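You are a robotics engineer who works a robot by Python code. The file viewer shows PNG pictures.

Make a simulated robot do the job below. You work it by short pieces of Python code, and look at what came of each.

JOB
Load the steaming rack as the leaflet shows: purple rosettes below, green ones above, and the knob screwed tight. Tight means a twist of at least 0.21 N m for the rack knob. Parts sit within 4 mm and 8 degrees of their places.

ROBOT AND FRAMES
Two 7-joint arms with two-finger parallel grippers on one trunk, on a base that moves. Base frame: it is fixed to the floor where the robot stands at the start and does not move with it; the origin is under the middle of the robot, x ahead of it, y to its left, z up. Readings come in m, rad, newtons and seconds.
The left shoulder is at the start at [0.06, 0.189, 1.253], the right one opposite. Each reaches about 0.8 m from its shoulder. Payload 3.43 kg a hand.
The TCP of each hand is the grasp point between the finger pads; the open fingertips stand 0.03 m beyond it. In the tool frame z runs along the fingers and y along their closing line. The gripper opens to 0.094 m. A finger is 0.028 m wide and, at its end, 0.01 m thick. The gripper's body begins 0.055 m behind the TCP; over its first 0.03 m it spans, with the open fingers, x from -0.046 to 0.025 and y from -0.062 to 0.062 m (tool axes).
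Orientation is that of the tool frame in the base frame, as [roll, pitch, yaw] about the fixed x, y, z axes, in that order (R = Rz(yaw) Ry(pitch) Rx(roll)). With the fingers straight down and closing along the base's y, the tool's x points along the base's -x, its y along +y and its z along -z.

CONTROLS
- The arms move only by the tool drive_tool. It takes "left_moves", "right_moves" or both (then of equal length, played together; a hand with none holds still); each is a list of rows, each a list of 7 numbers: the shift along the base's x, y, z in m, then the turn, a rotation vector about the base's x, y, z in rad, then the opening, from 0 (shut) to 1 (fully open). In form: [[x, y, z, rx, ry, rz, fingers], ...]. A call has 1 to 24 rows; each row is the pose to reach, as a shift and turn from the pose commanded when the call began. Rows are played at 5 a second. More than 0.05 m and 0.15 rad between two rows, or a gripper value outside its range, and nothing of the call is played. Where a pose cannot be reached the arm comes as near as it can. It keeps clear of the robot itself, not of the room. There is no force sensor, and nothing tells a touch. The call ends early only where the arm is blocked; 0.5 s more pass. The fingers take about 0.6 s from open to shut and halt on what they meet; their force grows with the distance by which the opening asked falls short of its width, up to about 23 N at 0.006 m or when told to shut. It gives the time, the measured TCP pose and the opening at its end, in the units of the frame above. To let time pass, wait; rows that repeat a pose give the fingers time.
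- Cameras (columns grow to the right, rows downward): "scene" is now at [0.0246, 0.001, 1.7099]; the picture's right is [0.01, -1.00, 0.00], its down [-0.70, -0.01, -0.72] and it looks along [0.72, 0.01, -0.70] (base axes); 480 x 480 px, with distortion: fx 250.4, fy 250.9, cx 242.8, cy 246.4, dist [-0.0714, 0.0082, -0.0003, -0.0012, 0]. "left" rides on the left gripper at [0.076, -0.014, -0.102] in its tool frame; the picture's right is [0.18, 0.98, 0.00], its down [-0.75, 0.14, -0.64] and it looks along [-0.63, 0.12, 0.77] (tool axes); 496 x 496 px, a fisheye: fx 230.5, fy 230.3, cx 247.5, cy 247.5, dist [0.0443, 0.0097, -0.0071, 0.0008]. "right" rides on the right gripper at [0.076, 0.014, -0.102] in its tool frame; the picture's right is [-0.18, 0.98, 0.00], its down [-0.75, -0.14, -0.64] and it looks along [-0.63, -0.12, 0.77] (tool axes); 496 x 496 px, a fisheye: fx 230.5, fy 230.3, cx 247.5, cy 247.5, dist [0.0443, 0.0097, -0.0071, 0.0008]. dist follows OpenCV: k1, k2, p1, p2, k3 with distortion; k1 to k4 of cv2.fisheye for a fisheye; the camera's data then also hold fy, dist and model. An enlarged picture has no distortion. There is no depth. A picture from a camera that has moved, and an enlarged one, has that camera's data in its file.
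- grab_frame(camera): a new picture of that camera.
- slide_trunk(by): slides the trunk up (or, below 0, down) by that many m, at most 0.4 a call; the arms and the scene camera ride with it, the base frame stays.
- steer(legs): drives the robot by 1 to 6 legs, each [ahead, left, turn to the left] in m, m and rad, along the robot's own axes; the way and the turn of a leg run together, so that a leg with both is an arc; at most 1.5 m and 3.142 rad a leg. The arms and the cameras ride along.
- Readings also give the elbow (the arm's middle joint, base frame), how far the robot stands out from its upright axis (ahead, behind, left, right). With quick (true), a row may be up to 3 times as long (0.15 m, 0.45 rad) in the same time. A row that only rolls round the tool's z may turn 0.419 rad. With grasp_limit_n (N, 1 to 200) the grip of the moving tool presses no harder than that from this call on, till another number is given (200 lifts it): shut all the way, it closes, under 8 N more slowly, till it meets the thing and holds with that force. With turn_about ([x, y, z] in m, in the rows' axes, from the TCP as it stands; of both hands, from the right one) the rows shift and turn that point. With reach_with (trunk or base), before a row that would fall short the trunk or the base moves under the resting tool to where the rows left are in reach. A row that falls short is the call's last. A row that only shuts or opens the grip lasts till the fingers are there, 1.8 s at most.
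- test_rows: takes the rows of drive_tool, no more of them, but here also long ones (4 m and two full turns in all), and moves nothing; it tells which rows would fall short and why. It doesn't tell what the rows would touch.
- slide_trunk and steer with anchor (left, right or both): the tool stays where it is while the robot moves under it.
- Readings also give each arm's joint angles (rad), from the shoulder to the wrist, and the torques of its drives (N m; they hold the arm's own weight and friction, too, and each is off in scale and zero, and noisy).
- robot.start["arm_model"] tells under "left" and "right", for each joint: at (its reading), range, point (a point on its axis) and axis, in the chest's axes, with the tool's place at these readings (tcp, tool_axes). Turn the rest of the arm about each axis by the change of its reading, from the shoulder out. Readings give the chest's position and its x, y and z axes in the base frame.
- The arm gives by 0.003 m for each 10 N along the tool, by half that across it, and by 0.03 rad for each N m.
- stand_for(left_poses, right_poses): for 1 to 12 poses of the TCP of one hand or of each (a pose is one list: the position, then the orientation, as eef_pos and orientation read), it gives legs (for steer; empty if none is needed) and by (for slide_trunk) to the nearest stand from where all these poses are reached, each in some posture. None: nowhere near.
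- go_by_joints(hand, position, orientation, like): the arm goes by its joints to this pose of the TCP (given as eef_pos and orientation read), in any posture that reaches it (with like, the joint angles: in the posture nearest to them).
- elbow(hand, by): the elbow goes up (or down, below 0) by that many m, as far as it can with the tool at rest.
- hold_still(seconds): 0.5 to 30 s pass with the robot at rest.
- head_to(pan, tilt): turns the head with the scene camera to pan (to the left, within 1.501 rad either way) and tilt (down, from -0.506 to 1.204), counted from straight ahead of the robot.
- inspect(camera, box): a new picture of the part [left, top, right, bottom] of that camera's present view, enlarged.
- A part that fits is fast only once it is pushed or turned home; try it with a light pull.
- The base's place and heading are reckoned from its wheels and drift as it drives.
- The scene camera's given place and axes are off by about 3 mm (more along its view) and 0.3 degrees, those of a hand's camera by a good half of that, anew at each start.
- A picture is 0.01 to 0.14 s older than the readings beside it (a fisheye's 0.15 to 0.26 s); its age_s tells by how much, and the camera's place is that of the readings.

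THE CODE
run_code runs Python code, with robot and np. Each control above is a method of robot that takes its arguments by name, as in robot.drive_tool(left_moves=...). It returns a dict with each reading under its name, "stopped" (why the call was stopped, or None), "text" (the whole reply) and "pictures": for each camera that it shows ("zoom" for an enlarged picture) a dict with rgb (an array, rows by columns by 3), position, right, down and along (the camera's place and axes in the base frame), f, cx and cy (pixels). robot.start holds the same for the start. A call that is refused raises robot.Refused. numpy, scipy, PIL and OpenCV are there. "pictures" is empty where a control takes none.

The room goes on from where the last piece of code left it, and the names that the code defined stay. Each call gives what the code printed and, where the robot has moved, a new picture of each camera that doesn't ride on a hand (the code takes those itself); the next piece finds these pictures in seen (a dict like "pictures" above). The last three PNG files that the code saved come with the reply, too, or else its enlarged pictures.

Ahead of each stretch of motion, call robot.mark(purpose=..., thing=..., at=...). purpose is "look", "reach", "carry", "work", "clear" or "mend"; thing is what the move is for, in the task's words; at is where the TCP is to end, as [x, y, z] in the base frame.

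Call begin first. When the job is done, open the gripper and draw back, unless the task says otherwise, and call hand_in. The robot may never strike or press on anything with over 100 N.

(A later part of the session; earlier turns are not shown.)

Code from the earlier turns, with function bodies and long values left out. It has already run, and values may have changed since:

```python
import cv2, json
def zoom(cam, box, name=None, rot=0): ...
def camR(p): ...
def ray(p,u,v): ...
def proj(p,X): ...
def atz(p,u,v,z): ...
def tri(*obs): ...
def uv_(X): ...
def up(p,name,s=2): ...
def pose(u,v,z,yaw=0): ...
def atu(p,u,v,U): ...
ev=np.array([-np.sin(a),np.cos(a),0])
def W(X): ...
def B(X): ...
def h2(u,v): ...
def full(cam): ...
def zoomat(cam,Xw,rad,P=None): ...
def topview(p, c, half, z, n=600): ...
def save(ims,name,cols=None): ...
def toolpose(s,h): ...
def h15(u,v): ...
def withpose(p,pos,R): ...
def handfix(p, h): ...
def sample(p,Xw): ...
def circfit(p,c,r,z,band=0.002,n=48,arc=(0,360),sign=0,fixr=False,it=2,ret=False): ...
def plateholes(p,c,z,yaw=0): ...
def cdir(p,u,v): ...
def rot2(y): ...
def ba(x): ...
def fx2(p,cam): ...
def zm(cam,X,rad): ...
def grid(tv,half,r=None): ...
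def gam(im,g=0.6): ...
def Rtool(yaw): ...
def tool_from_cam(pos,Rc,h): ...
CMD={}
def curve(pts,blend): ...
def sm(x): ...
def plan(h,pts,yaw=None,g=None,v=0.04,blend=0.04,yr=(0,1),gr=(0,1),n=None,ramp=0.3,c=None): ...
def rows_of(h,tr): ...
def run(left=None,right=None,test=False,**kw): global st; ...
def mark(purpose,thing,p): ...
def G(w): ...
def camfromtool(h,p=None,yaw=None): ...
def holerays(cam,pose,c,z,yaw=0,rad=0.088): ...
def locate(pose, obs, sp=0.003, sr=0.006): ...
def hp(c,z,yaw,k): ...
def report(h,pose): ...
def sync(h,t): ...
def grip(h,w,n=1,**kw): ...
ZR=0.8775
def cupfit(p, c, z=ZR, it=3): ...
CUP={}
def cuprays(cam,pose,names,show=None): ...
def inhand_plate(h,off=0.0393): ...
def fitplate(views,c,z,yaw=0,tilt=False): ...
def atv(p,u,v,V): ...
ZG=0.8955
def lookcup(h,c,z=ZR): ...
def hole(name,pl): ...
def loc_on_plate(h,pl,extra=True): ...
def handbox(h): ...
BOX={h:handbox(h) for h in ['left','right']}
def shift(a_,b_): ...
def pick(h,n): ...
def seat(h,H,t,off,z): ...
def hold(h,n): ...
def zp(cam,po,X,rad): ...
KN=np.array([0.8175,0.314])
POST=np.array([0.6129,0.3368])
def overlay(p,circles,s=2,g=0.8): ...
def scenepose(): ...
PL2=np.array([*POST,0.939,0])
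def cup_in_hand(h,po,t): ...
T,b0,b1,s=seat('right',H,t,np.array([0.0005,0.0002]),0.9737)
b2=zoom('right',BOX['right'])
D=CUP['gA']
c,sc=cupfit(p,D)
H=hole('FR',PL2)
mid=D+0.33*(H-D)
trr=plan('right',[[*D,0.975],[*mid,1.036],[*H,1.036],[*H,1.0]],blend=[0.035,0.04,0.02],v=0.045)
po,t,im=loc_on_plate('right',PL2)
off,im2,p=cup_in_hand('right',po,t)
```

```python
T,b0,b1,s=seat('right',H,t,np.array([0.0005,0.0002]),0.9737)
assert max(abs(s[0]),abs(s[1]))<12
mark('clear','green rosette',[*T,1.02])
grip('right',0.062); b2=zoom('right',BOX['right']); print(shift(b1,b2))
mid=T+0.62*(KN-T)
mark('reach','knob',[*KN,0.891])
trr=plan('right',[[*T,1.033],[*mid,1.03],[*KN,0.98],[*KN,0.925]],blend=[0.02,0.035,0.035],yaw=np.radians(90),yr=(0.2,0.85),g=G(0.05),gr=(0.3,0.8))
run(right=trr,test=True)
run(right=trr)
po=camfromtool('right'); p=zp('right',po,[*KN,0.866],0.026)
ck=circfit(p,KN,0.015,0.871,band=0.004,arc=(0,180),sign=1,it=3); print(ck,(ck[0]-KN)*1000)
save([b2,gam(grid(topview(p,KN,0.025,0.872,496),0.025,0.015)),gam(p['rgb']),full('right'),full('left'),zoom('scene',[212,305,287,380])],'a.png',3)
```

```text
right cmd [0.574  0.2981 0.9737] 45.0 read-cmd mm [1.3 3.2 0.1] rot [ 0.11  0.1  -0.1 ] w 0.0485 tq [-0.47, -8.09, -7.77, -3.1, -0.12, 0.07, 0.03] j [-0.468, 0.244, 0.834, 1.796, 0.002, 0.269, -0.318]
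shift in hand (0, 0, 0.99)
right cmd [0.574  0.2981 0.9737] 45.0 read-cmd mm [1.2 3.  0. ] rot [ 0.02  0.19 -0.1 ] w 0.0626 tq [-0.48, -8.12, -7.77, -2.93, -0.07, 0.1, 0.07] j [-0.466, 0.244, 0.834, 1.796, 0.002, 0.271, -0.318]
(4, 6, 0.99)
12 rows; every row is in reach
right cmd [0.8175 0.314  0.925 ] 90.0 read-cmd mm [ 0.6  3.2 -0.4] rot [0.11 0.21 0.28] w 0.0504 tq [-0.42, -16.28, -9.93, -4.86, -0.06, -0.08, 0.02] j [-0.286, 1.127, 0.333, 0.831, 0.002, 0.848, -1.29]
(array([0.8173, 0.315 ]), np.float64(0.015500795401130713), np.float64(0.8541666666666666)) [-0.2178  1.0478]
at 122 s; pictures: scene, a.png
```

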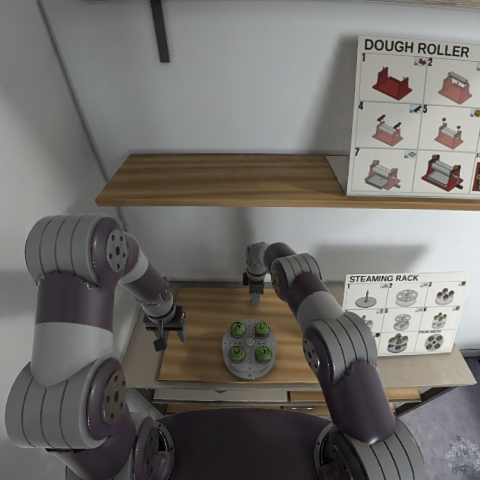

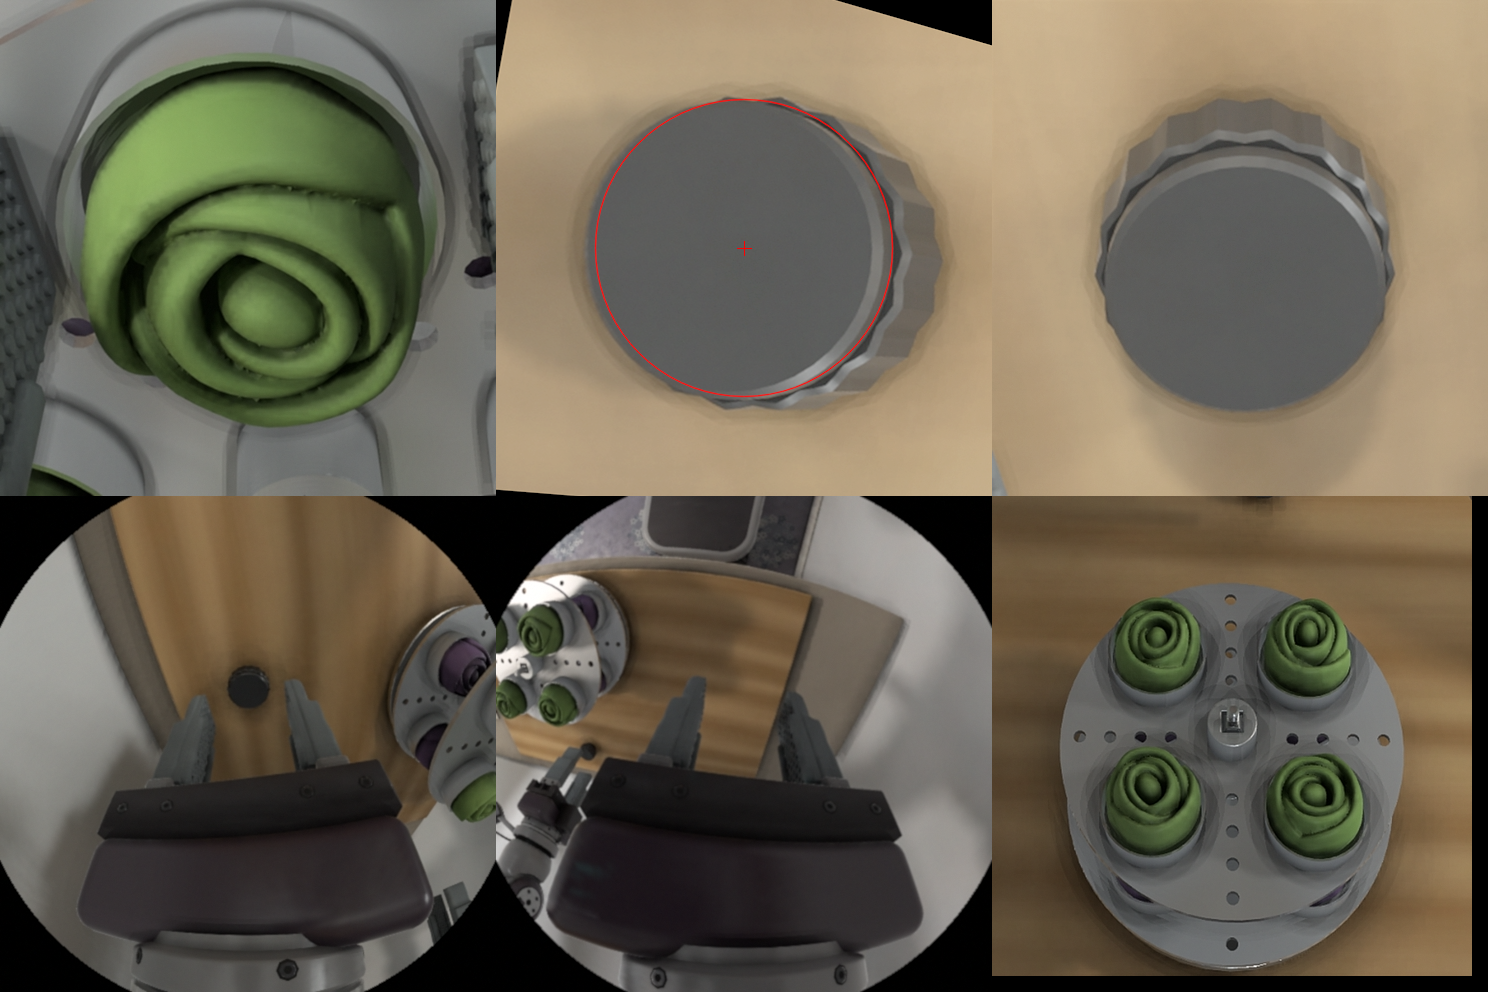

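```python
poS=scenepose(); obs=[(hp(PL2,PL2[2],0,k),d) for k,d in holerays('scene',poS,POST,0.939)]; poS=locate(poS,obs,0.002,0.002); print(len(obs),locate.rms)
poL,tL,imL=loc_on_plate('left',PL2)
qs=zp('scene',poS,[*KN,0.885],0.04); ql=zp('left',poL,[*KN,0.885],0.04)
def sideview(p,u,v0,z0,half,n=600):
    g=np.linspace(half,-half,n); Zz,V=np.meshgrid(z0+g,v0+g,indexing='ij')
    q=proj(p,B(np.stack([np.full(V.size,u),V.ravel(),Zz.ravel()],1))).astype(np.float32).reshape(n,n,2)
    return cv2.remap(p['rgb'],q[...,0],q[...,1],cv2.INTER_CUBIC)
i1=gam(topview(qs,KN,0.025,0.872,500)); i2=gam(sideview(qs,KN[0]-0.03,KN[1],0.905,0.025,500)); i3=gam(topview(ql,KN,0.025,0.872,500))
save([grid(i1,0.025,0.0143),grid(i2,0.025,0.014),grid(i3,0.025,0.0143),gam(qs['rgb']),gam(ql['rgb'])],'a.png',3)
```

```text
12 0.1200008721808916
6 holes rms 0.033
left tool in map [0.5994 0.559  1.0304] minus cmd mm [-0.5  0.4 -0.3] rot deg [-0.34 -0.08  0.34]
at 122 s; pictures: a.png
```

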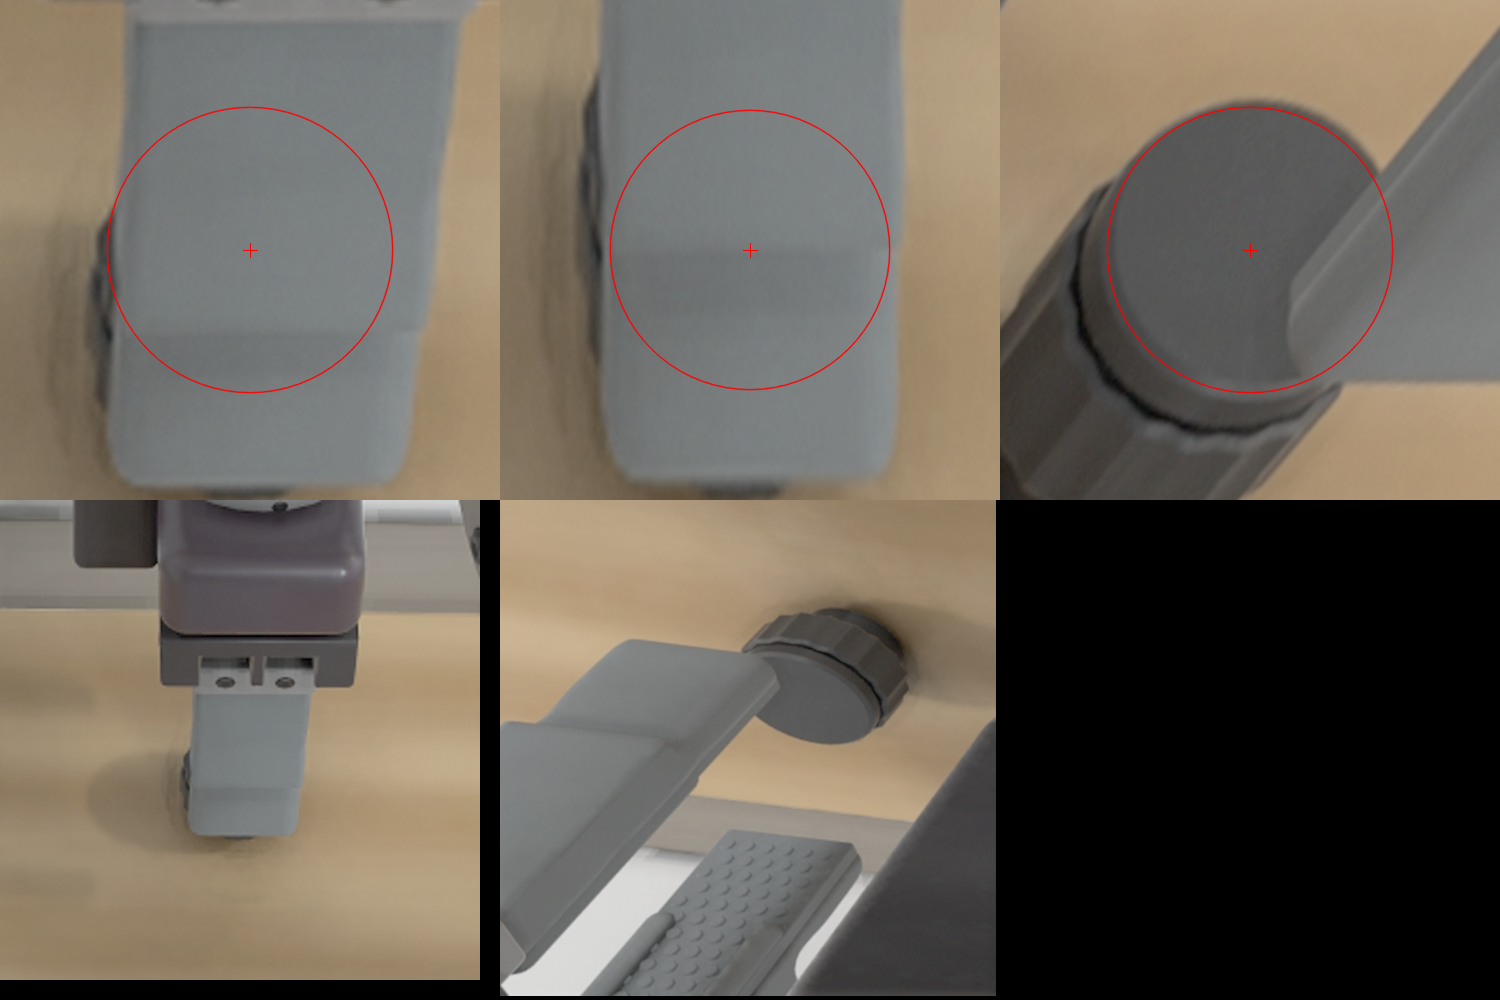

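```python
for U in [0.841,0.8425,0.844]:
    a1=W(atu(ql,229,330,U)); a2=W(atu(ql,354,342,U)); print(U,a1,a2,(a1+a2)/2)
for V in [0.3139]:
    o,d=ray(ql,291,336); print(W(o+d*(V-o@ev)/(d@ev)))
# knob top face as seen from right camera, outer knurl width
po=camfromtool('right'); p=zp('right',po,[*KN,0.866],0.026)
print(circfit(p,KN+[0,0.0012],0.0142,0.872,band=0.0006,arc=(180,360),sign=1,it=2))
```

```text
0.841 [0.841  0.3035 0.8941] [0.841  0.3303 0.8933] [0.841  0.3169 0.8937]
0.8425 [0.8425 0.3023 0.893 ] [0.8425 0.3292 0.8922] [0.8425 0.3158 0.8926]
0.844 [0.844  0.3012 0.8918] [0.844  0.3282 0.8911] [0.844  0.3147 0.8915]
[0.8449 0.3139 0.8908]
(array([0.8174, 0.3155]), np.float64(0.014405001179098154), np.float64(0.9791666666666666))
at 122 s; pictures: 509_zoom.png
```

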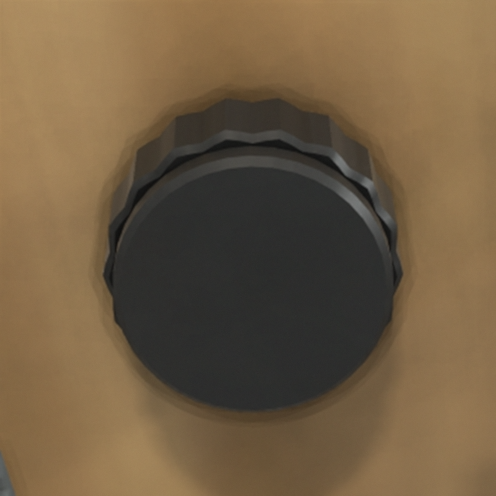

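```python
sync('right',[*KN,0.922])
run(right=plan('right',[[*KN,0.891]],v=0.013))
r=grip('right',0,grasp_limit_n=200)
assert 0.028<r['right_gripper_width']<0.034
qs=zp('scene',scenepose(),[*KN,0.875],0.03); ql=zp('left',poL,[*KN,0.87],0.03)
bk0=zoom('right',BOX['right'])
mid=KN+0.4*(POST-KN)
mark('carry','knob',[*POST,1.008])
trr=plan('right',[[*KN,0.965],[*mid,1.04],[*POST,1.04],[*POST,1.022]],yaw=np.radians(180),yr=(0.2,0.97),blend=[0.04,0.04,0.018],v=0.04,ramp=0.18)
run(right=trr,test=True)
run(right=trr)
po,t,im=loc_on_plate('right',PL2)
bk1=zoom('right',BOX['right'])
ql2=zp('left',poL,[*POST,0.98],0.035)
save([gam(qs['rgb']),gam(ql['rgb']),im,gam(bk0['rgb']),gam(bk1['rgb']),gam(ql2['rgb'])],'a.png',3)
```

```text
right cmd [0.8175 0.314  0.891 ] 90.0 read-cmd mm [1.1 3.5 2.2] rot [0.11 0.32 0.28] w 0.0504 tq [-0.44, -16.27, -9.63, -5.12, -0.06, -0.09, 0.01] j [-0.286, 1.222, 0.319, 0.773, 0.002, 0.829, -1.29]
right cmd [0.8175 0.314  0.891 ] 90.0 read-cmd mm [1.3 3.6 2.1] rot [-0.    0.32  0.27] w 0.031 tq [-0.55, -15.95, -9.92, -5.12, -0.08, 0.03, 0.05] j [-0.286, 1.223, 0.316, 0.77, 0.002, 0.833, -1.288]
17 rows; every row is in reach
right cmd [0.6129 0.3368 1.022 ] 180.0 read-cmd mm [2.3 3.4 3.1] rot [-0.15 -0.17  0.06] w 0.031 tq [-0.11, -9.84, -8.18, -3.77, 0.06, -0.07, 0.02] j [-0.518, 0.26, 0.689, 1.688, -0.005, 0.503, -2.618]
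8 holes rms 0.06
right tool in map [0.6145 0.3364 1.0284] minus cmd mm [ 1.6 -0.4  6.4] rot deg [-0.06  0.08 -0.16]
at 128 s; pictures: scene, a.png
```

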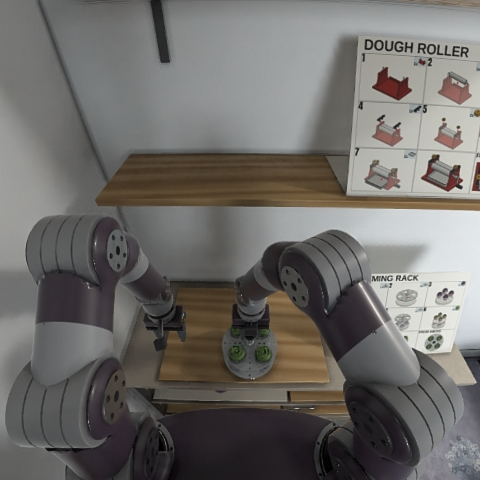

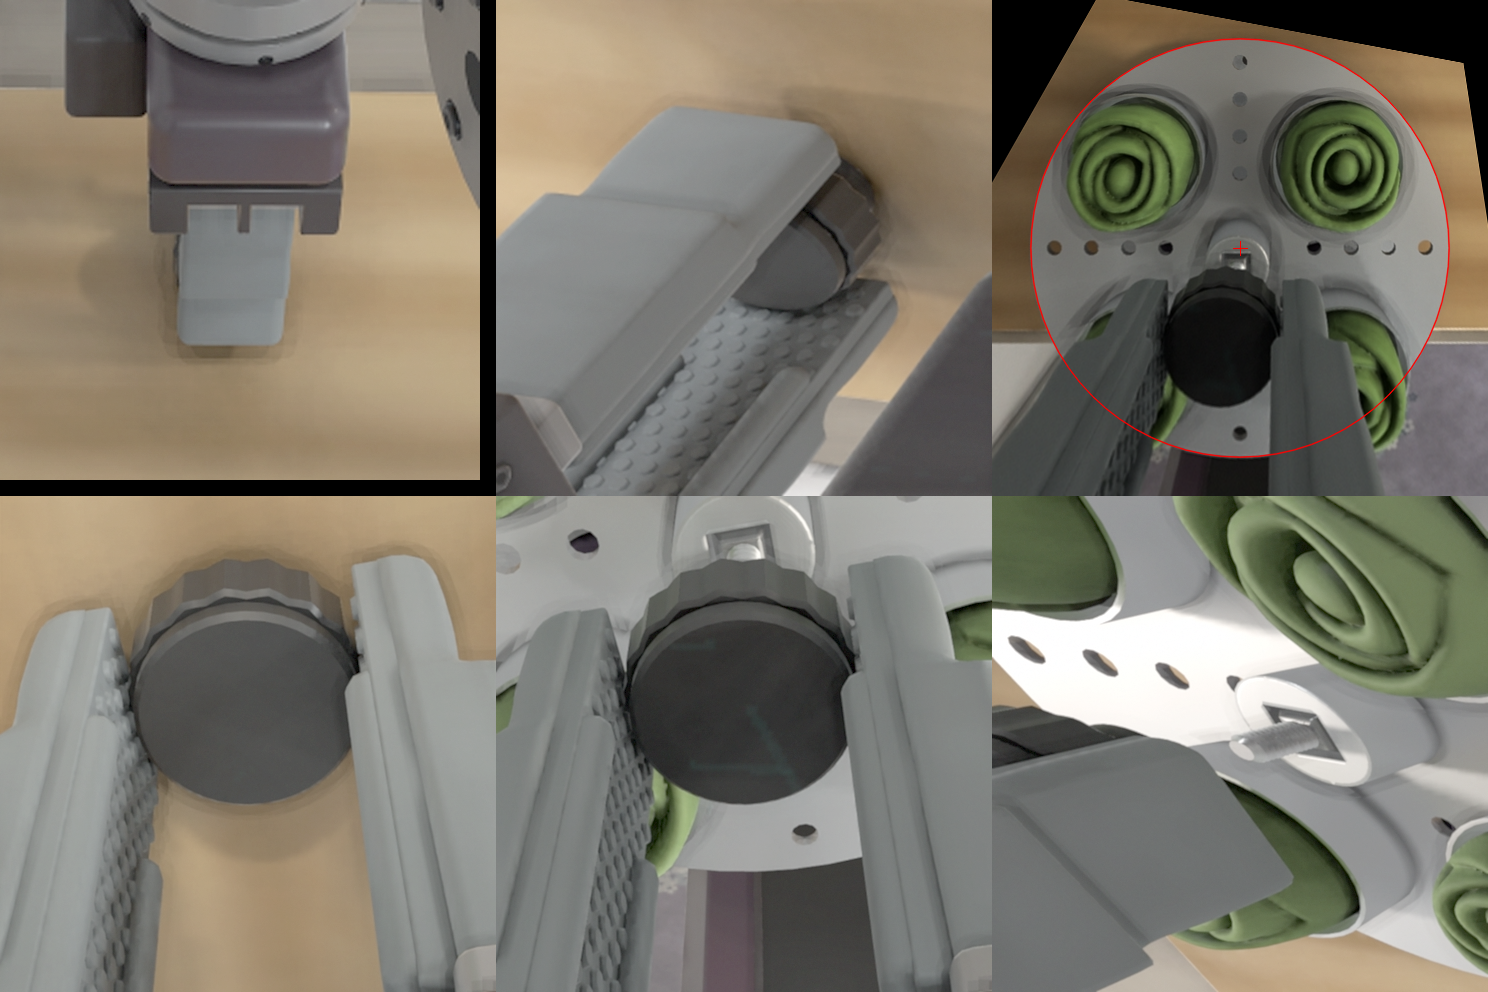

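```python
poR=po
poL,tL,imL=loc_on_plate('left',PL2)
poS=scenepose(); obs=[(hp(PL2,PL2[2],0,k),d) for k,d in holerays('scene',poS,POST,0.939)]; poS=locate(poS,obs,0.002,0.002); print(len(obs),locate.rms)
p=zp('right',poR,[*t[:2],t[2]-0.022],0.022)
for dz in [-0.021,-0.019,-0.017]:
    c=circfit(p,t[:2],0.0142,t[2]+dz,band=0.0015,arc=(-100,100),sign=1,it=3); print(dz,(c[0]-t[:2])*1000,c[1:])
zk=t[2]-0.019
cs=[(t[:2],0.0142,zk),(t[:2],0.016,zk-0.004),(t[:2],0.016,zk-0.0125),(POST,0.012,0.9572),(POST,0.002,0.970)]
qs=zp('scene',poS,[*POST,0.985],0.035); ql=zp('left',poL,[*POST,0.99],0.035); qr=zp('right',poR,[*POST,0.99],0.028)
save([overlay(qs,cs,1.5,0.6),overlay(ql,cs,1.5,0.6),overlay(qr,cs,1.5,0.6),gam(grid(topview(p,t[:2],0.02,zk,744),0.02,0.0142),0.5)],'a.png',2)
```

```text
5 holes rms 0.038
left tool in map [0.5996 0.5591 1.0307] minus cmd mm [-0.3  0.5  0. ] rot deg [-0.3  -0.07  0.32]
9 0.14141383903663382
-0.021 [-1.0783  0.9082] (np.float64(0.015068508669346637), np.float64(0.6875))
-0.019 [0.1965 0.685 ] (np.float64(0.014856700456514188), np.float64(0.7291666666666666))
-0.017 [1.4795 0.3975] (np.float64(0.014558471779941904), np.float64(0.7708333333333334))
at 128 s; pictures: a.png
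```

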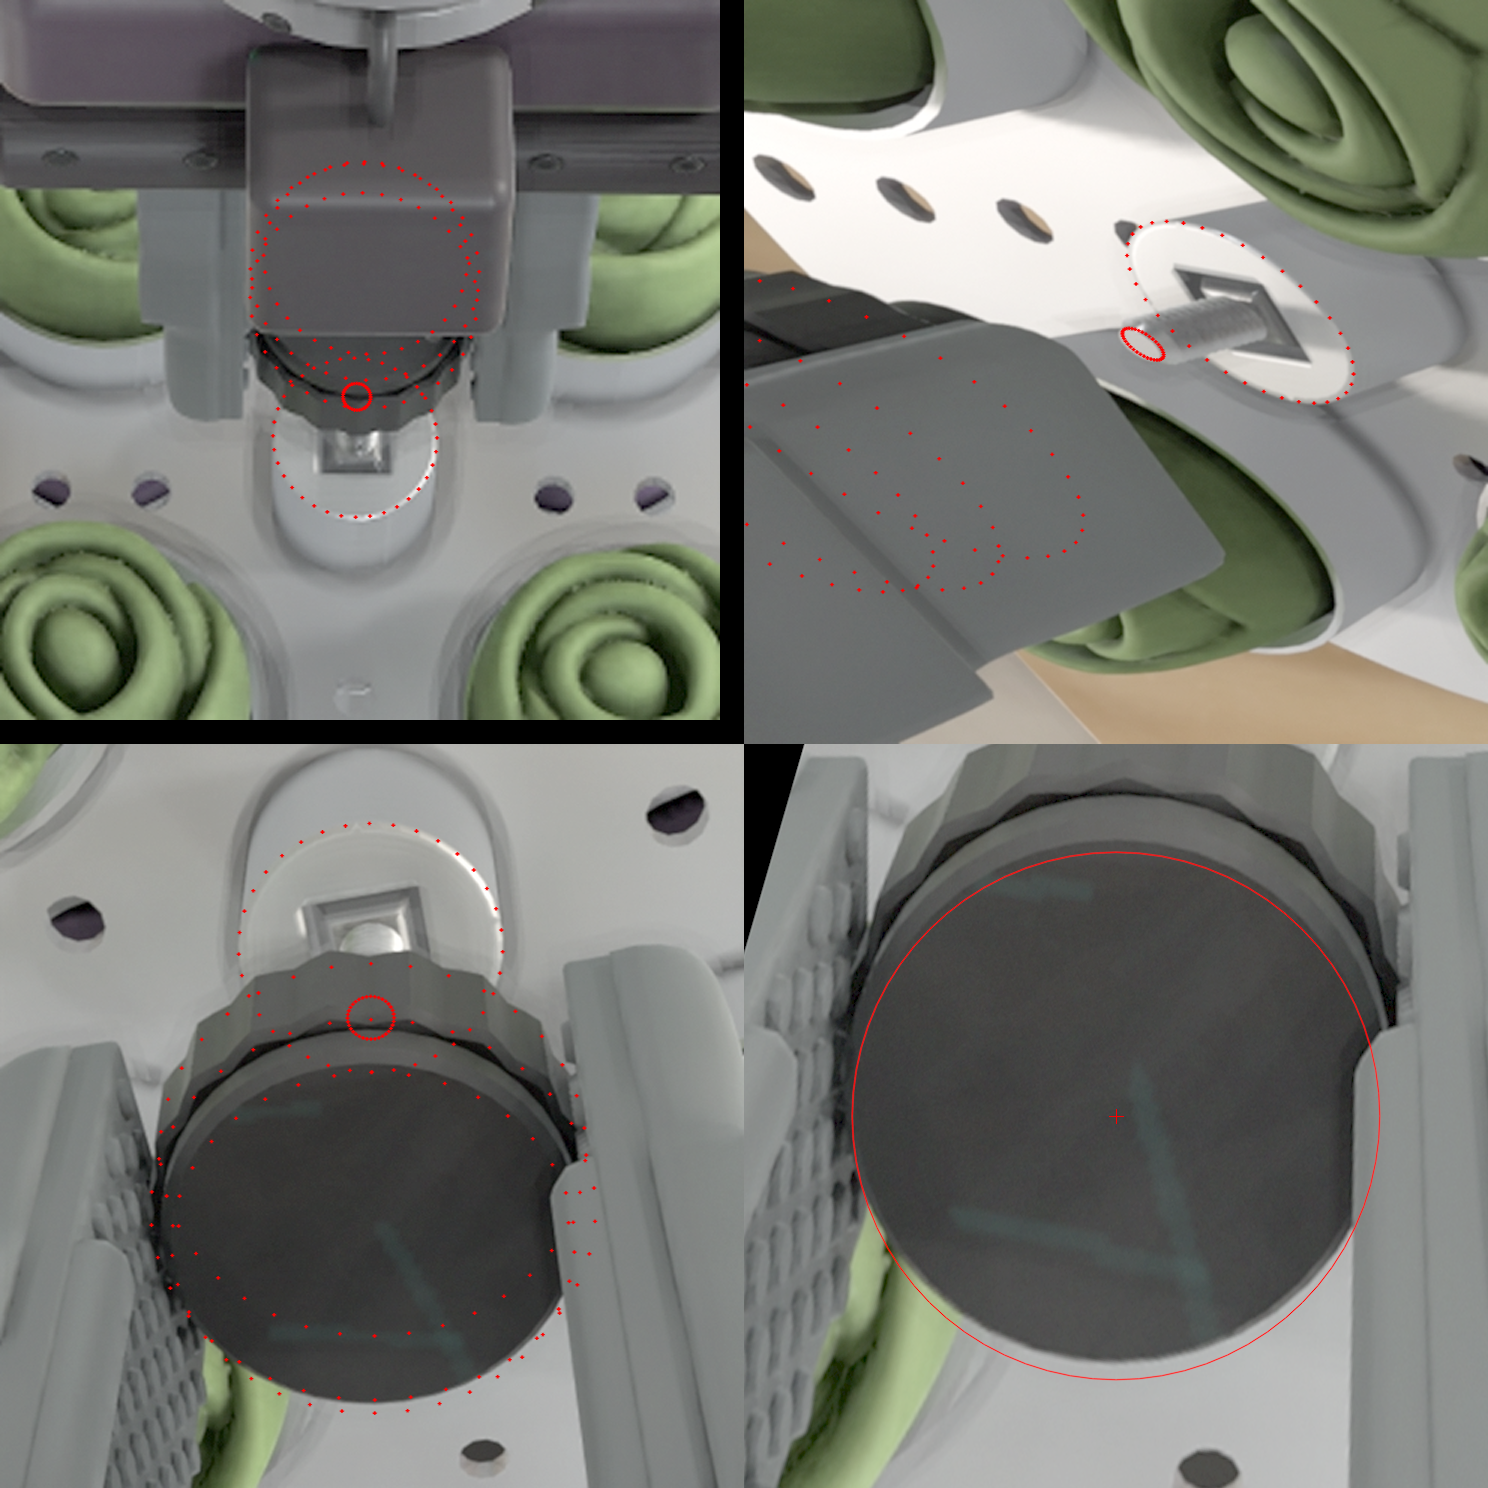

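```python
sync('right',t)
KZ=1.007-t[2]-0.020   # knob bottom minus tool z
T=t[:2]+np.array([-0.0010,0.0001])
mark('work','knob',[*T,1.0])
r=run(right=plan('right',[[*T,1.022],[*T,0.9675-KZ]],v=0.005,blend=0.004))
poR,t2,im=loc_on_plate('right',PL2); print('knob bottom',t2[2]+KZ)
bk2=zoom('right',BOX['right'])
def kn_overlay(t,po):
    c=t[:2]+rot2(CMD['right']['yaw']-np.pi)@np.array([-0.0006,0.0003]); zk=t[2]+KZ+0.02
    cs=[(c,0.0142,zk),(c,0.016,zk-0.0125),(POST,0.012,0.9572)]
    return [overlay(zp('right',po,[*POST,0.975],0.028),cs,1,0.6),overlay(zp('left',poL,[*POST,0.97],0.03),cs,1,0.6)]
save([gam(bk1['rgb']),gam(bk2['rgb'])]+kn_overlay(t2,poR),'a.png',2)
```

```text
right cmd [0.6135 0.3365 1.0089] 180.0 read-cmd mm [-0.9  3.8 -3.4] rot [-0.32 -0.17 -0.23] w 0.031 tq [-0.76, -9.66, -8.34, -3.99, 0.28, -0.3, -0.05] j [-0.522, 0.304, 0.712, 1.669, -0.012, 0.456, -2.604]
8 holes rms 0.133
right tool in map [0.613  0.3369 1.0055] minus cmd mm [-0.5  0.5 -3.4] rot deg [-0.04  0.02 -0.21]
knob bottom 0.9640931214564161
at 129 s; pictures: scene, a.png
```

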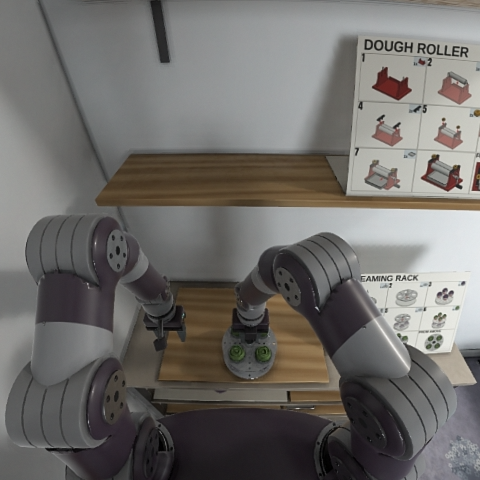

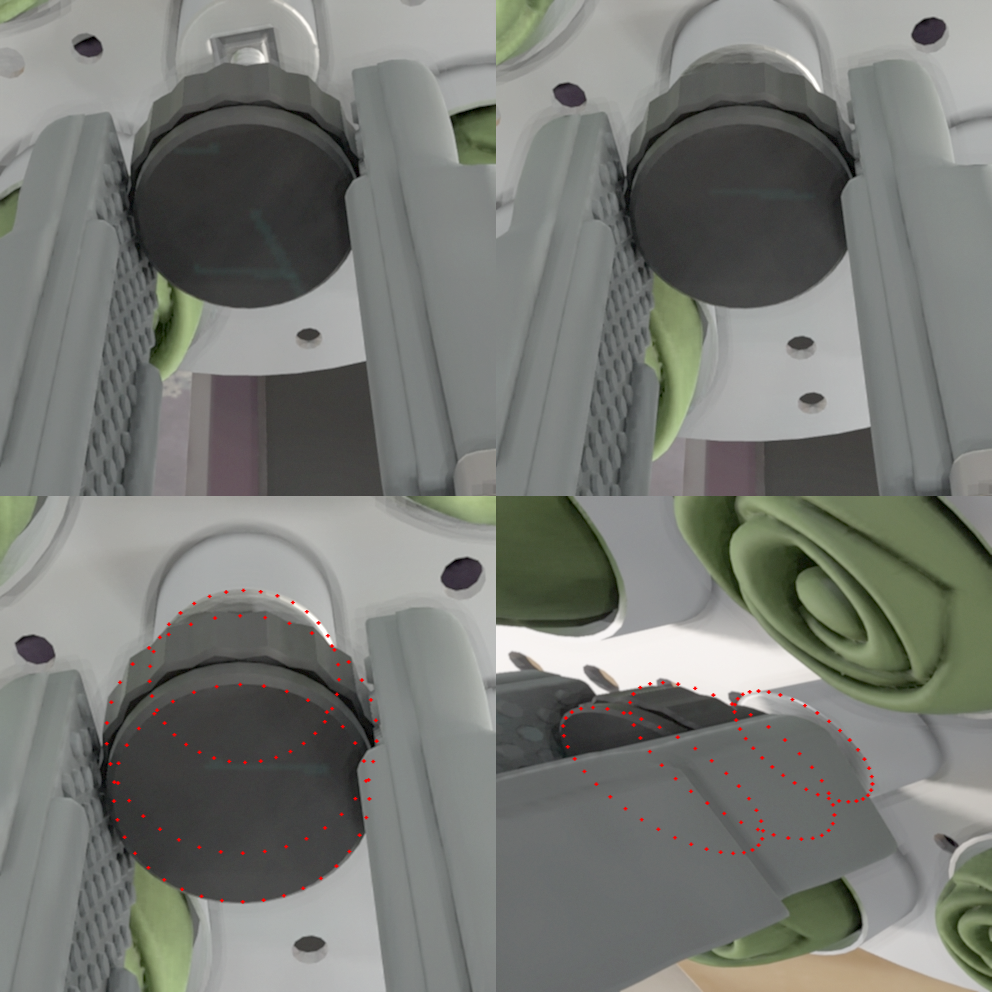

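```python
PLf=withpose(full('left'),*poL); c=proj(PLf,B([*POST,0.972]))[0]; LB=[int(c[0]-28),int(c[1]-28),int(c[0]+28),int(c[1]+28)]; LB[0]=max(LB[0],0); print(LB)
def lz(): return withpose(zoom('left',LB),*poL)
l0=lz()
print('px per mm z',proj(l0,B([*POST,0.985]))-proj(l0,B([*POST,0.984])),'v',proj(l0,B([POST[0],POST[1]+0.001,0.984]))-proj(l0,B([*POST,0.984])),'u',proj(l0,B([POST[0]+0.001,POST[1],0.984]))-proj(l0,B([*POST,0.984])))
c=CMD['right']; p0=c['p'].copy()
r=run(right=[(p0+[0,0,-0.0015],c['yaw'],0),(p0+[0,0,-0.003],c['yaw'],0)])
l1=lz(); bk3=zoom('right',BOX['right'])
def flow(a_,b_,box):
    A=np.log(cv2.cvtColor(a_['rgb'],cv2.COLOR_RGB2GRAY).astype(np.float32)+10); Bq=np.log(cv2.cvtColor(b_['rgb'],cv2.COLOR_RGB2GRAY).astype(np.float32)+10)
    hpf=lambda x: cv2.GaussianBlur(x,(0,0),1.2)-cv2.GaussianBlur(x,(0,0),6)
    x0,y0,x1,y1=box; m=cv2.matchTemplate(hpf(Bq),hpf(A)[y0:y1,x0:x1],cv2.TM_CCOEFF_NORMED); _,mx,_,l=cv2.minMaxLoc(m)
    return (l[0]-x0,l[1]-y0,round(mx,2))
save([gam(l0['rgb']),gam(l1['rgb']),gam(bk2['rgb']),gam(bk3['rgb'])],'a.png',2)
poR,t3,im=loc_on_plate('right',PL2); print('knob bottom',t3[2]+KZ)
```

```text
[0, 150, 46, 206]
px per mm z [[-6.4614  1.775 ]] v [[6.2875 1.0342]] u [[4.294  5.4268]]
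right cmd [0.6135 0.3365 1.0059] 180.0 read-cmd mm [-0.4  3.9 -2.9] rot [-0.21 -0.17 -0.23] w 0.031 tq [-1.15, -8.39, -7.63, -3.74, 0.15, -0.3, 0.04] j [-0.52, 0.307, 0.714, 1.669, -0.01, 0.45, -2.609]
10 holes rms 0.115
right tool in map [0.613  0.3366 1.0042] minus cmd mm [-0.5  0.1 -1.7] rot deg [-0.05  0.03 -0.19]
knob bottom 0.9627952704660734
at 130 s; pictures: scene, a.png
```

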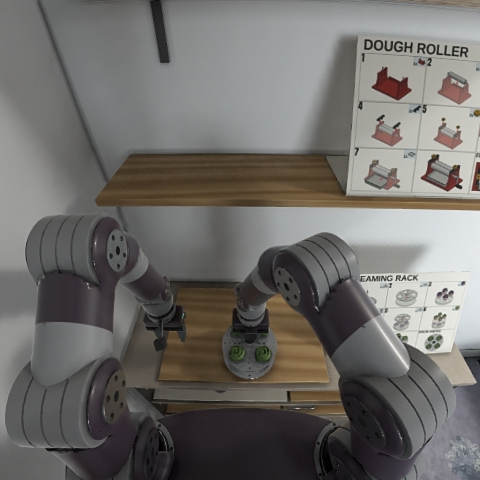

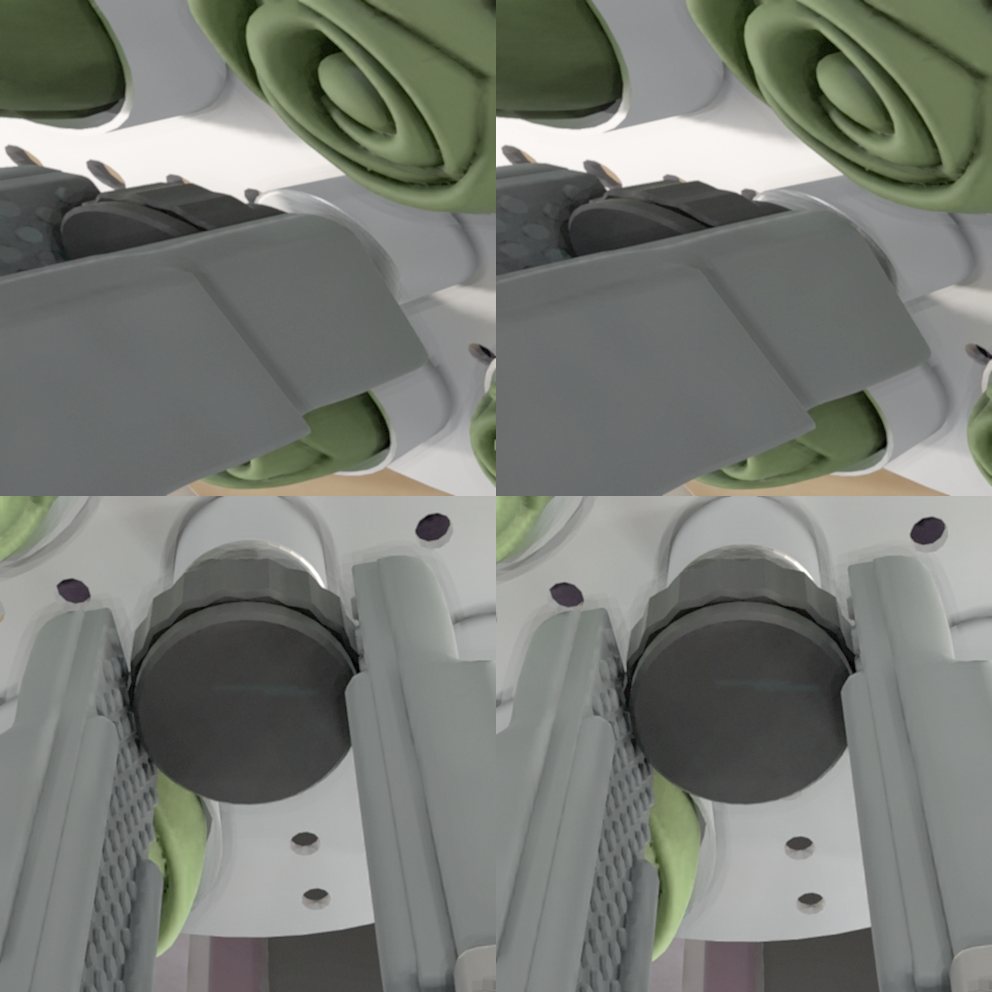

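```python
def roll(h,y1,step=0.38,dz=0,g=None,c=None):
    c=c or CMD[h]; y0=c['yaw']; tot=y1-y0
    N=int(np.ceil(abs(tot)/step+1)); w=np.ones(N); w[0]=0.5; w[-1]=0.5; f=np.cumsum(w)/w.sum()
    return [(c['p']+np.array([0,0,dz*x]),y0+tot*x,c['g'] if g is None else g) for x in f]
try:
    r=run(right=roll('right',np.radians(-90),0.3,dz=-0.0007))
except robot.Refused as e:
    print('refused',e); r=run(right=roll('right',np.radians(-90),0.3))
print([l for l in r['text'].split('\n') if 'turn' in l])
l2=lz(); bk4=zoom('right',BOX['right'])
poR,t4,im=loc_on_plate('right',PL2); print('knob bottom',t4[2]+KZ)
save([gam(l1['rgb']),gam(l2['rgb']),im,gam(bk4['rgb'])],'a.png',2)
```

```text
right cmd [0.6135 0.3365 1.0052] -90.0 read-cmd mm [ 1.2  2.4 -1.5] rot [ 0.11 -0.09 -0.05] w 0.031 tq [-1.96, -9.02, -7.14, -2.47, 0.68, 0.01, 0.02] j [-0.515, 0.316, 0.698, 1.681, -0.002, 0.442, 2.091]
["right joints allow a turn about the tool's z of: [0.873, -5.061]"]
1 holes rms 0.003
right tool in map [0.6138 0.3354 1.0056] minus cmd mm [ 0.3 -1.1  0.4] rot deg [-0.02 -0.    0.01]
knob bottom 0.9642153429660967
at 134 s; pictures: scene, a.png
```

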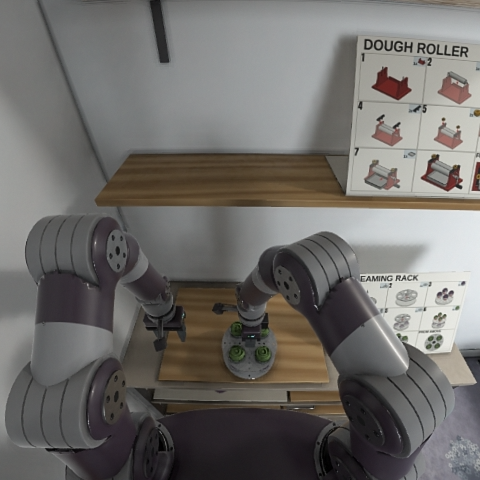

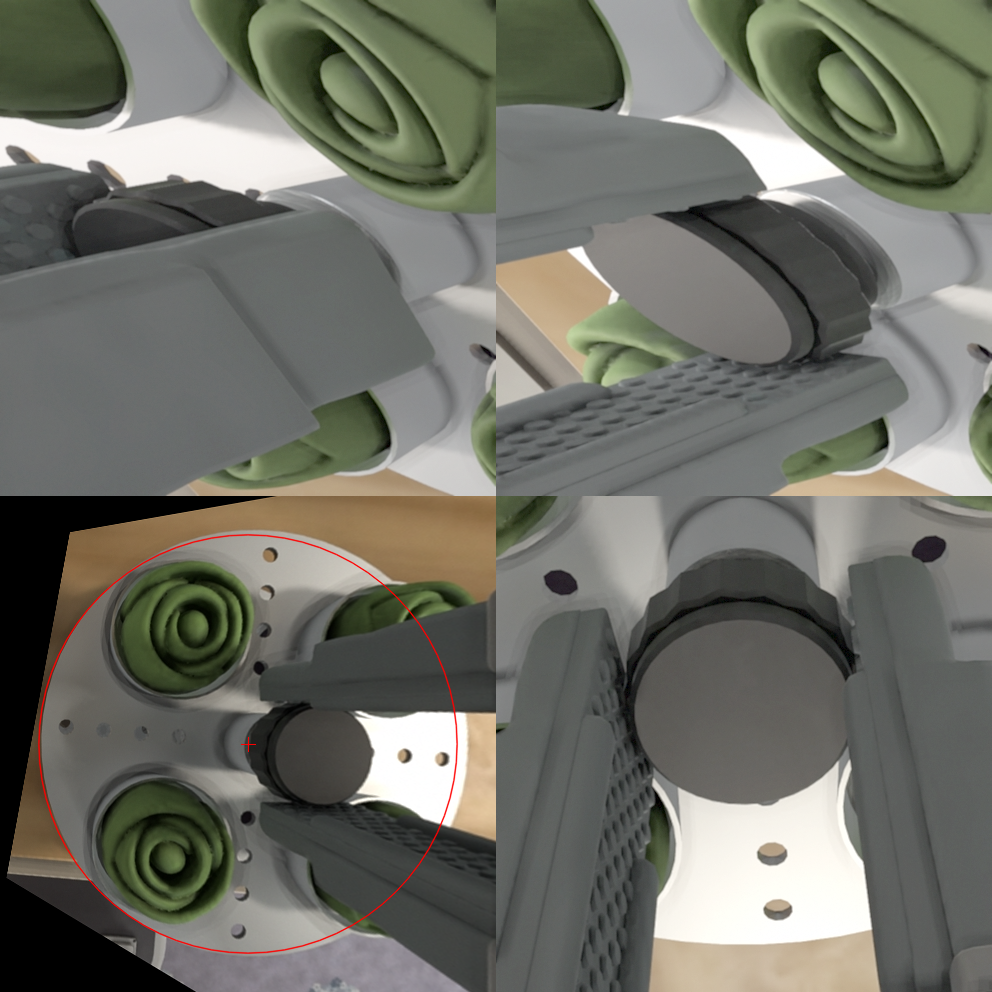

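```python
import time
f=robot.grab_frame(camera='right'); print(f['text'],f['pictures']['right']['age_s'])
poR,t4,im=loc_on_plate('right',PL2); print('knob bottom',t4[2]+KZ)
l3=lz(); bk5=zoom('right',BOX['right'])
save([gam(l3['rgb']),im,gam(bk5['rgb']),zoom('scene',[212,305,287,380])],'a.png',2)
```

```text
taken 0.233
1 holes rms 0.003
right tool in map [0.6138 0.3353 1.0056] minus cmd mm [ 0.3 -1.1  0.4] rot deg [-0.02 -0.    0.01]
knob bottom 0.9642158717758058
at 134 s; pictures: a.png
```

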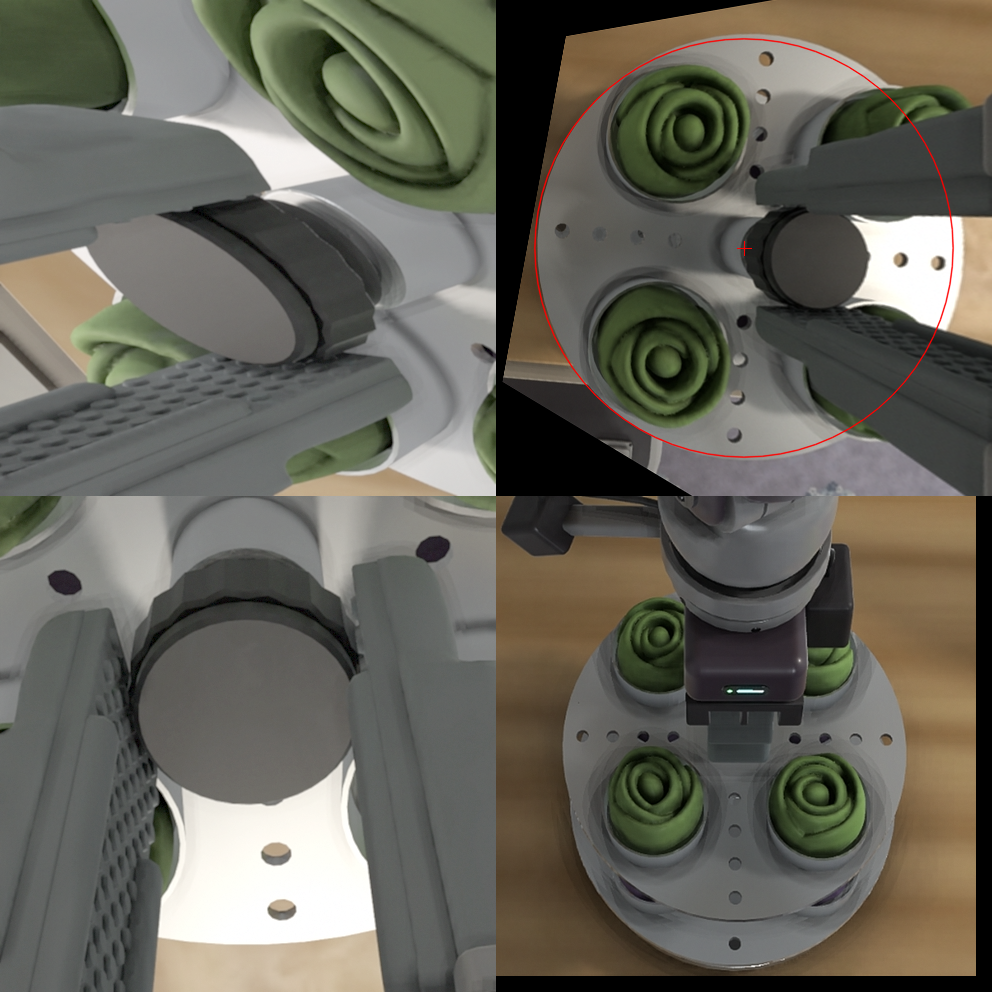

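```python
def knob_top(p,z0):
    # height at which the top face's circle is centred on the post, from the side camera
    out=[]
    for z in [z0-0.002,z0,z0+0.002]:
        c=circfit(p,POST,0.0142,z,band=0.003,n=72,it=3,fixr=True,sign=-1); out.append((z,np.round((c[0]-POST)*1000,2),round(c[2],2)))
    return out
print(knob_top(l3,0.982))
zk=0.982
save([overlay(l3,[(POST,0.0142,zk),(POST,0.016,zk-0.0125),(POST,0.012,0.9572),(POST,0.011,zk-0.02)],2,0.5)],'a.png')
```

```text
[(0.98, array([ 1.49, -2.31]), np.float64(0.65)), (0.982, array([0.14, 0.34]), np.float64(0.71)), (0.984, array([-1.13,  2.95]), np.float64(0.67))]
at 134 s; pictures: a.png
```

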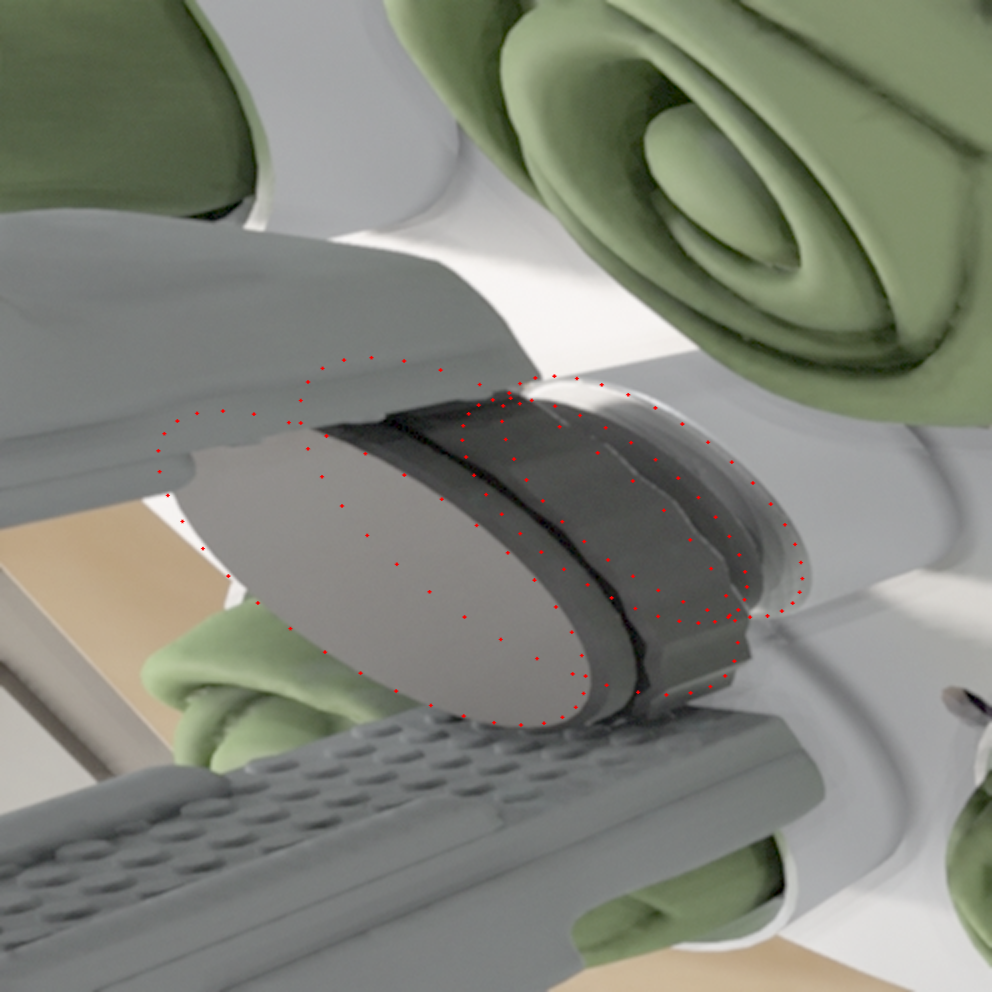

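```python
r=grip('right',0.039,n=2)
l4=lz()
def knob_side(p,z0):
    zs=np.array([z0-0.001,z0+0.001]); cs=[]
    for z in zs:
        c0=POST+np.array([-0.65,1.32])*(z-z0)
        c=circfit(p,c0,0.0142,z,band=0.0025,n=90,it=3,fixr=True); cs.append(c[0]-POST)
    cs=np.array(cs); d=(cs[1]-cs[0]); k=-(cs[0]@d)/(d@d); z=zs[0]+k*0.002
    print('knob top z %.5f'%z,'residual mm',np.round((cs[0]+k*d)*1000,2),'inl',round(c[2],2)); return z
zk=knob_side(l4,0.9817)
poR,t4,im=loc_on_plate('right',PL2)
po=camfromtool('right'); p=zp('right',po,[*POST,0.98],0.022)
c=circfit(p,CMD['right']['p'][:2],0.0142,zk,band=0.002,it=3,fixr=True); print('knob minus cmd',(c[0]-CMD['right']['p'][:2])*1000,c[1:])
save([gam(l4['rgb']),im,gam(grid(topview(p,CMD['right']['p'][:2],0.02,zk,496),0.02,0.0142))],'a.png')
```

```text
right cmd [0.6135 0.3365 1.0052] -90.0 read-cmd mm [-1.5  3.7 -3.5] rot [-0.   -0.03 -0.16] w 0.0393 tq [0.09, -9.54, -8.15, -3.72, 0.04, -0.02, -0.03] j [-0.518, 0.319, 0.7, 1.679, 0.0, 0.442, 2.093]
knob top z 0.98250 residual mm [0.27 0.12] inl 0.93
4 holes rms 0.128
right tool in map [0.6119 0.3387 1.0027] minus cmd mm [-1.6  2.3 -2.5] rot deg [ 0.29  0.18 -0.05]
knob minus cmd [-0.6134 -0.577 ] (0.0142, np.float64(0.5208333333333334))
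at 135 s; pictures: scene, a.png
```

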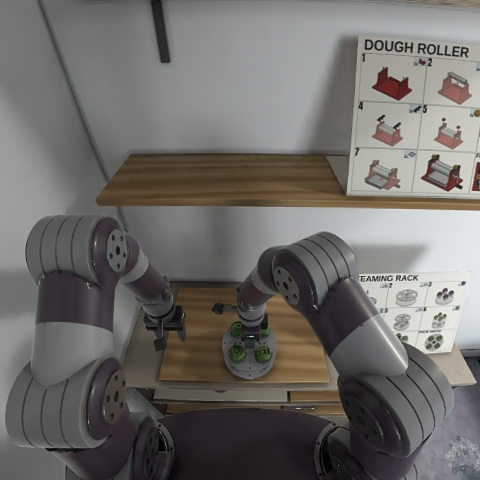

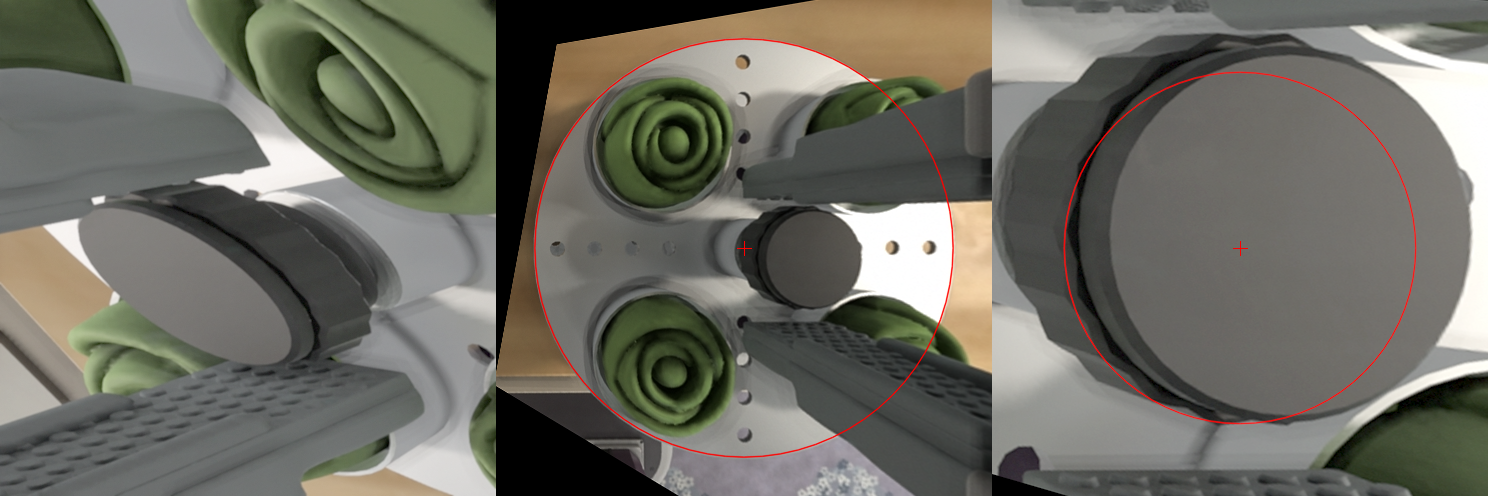

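```python
sync('right',[0.6118,0.3388,1.0025])
ZK=[zk]
def windback(y1,p1,lift=0.003):
    c=CMD['right']; tr=roll('right',y1,0.41); N=len(tr); out=[]
    for i,(p,y,g) in enumerate(tr):
        f=(i+1)/N; out.append((c['p']+(np.array(p1)-c['p'])*sm(f*1.3)+np.array([0,0,lift*min(1,4*f,4*(1-f))]),y,g))
    return out
mark('work','knob',[*POST,1.0025])
tr=windback(np.radians(195),[*POST,1.0025],0.002)
try:
    r=run(right=tr+[tr[-1]])
except robot.Refused as e:
    print('refused',e)
l5=lz(); knob_side(l5,ZK[-1])
def knob_from_hand(zk):
    po=camfromtool('right'); c0=CMD['right']['p'][:2]; p=zp('right',po,[*c0,zk],0.024); ang=np.degrees(CMD['right']['yaw'])+180
    n=400; tv=topview(p,c0,0.022,zk,n)
    best=None
    cfar=circfit(p,c0,0.0144,zk,band=0.004,it=3,arc=(ang+115,ang+245),sign=1,n=40,ret=True)
    return p,tv,cfar
p,tv,cf=knob_from_hand(ZK[-1]); print((cf[0]-POST)*1000,cf[1:3])
poR,t5,im=loc_on_plate('right',PL2)
save([gam(l5['rgb']),im,gam(grid(topview(p,POST,0.02,ZK[-1],496),0.02,0.0142))],'a.png')
```

```text
right cmd [0.6129 0.3368 1.0025] 195.0 read-cmd mm [ 0.6  1.2 -0.3] rot [-0.03  0.23  0.36] w 0.0393 tq [-0.48, -9.45, -8.06, -3.68, -0.03, -0.04, 0.02] j [-0.511, 0.332, 0.681, 1.688, 0.002, 0.443, -2.896]
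knob top z 0.98353 residual mm [-1.02 -0.34] inl 0.36
[-0.6717  1.88  ] (np.float64(0.014981870270296922), np.float64(0.975))
8 holes rms 0.095
right tool in map [0.614  0.3345 1.0016] minus cmd mm [ 1.1 -2.3 -0.9] rot deg [0.09 0.2  0.12]
at 138 s; pictures: scene, a.png
```

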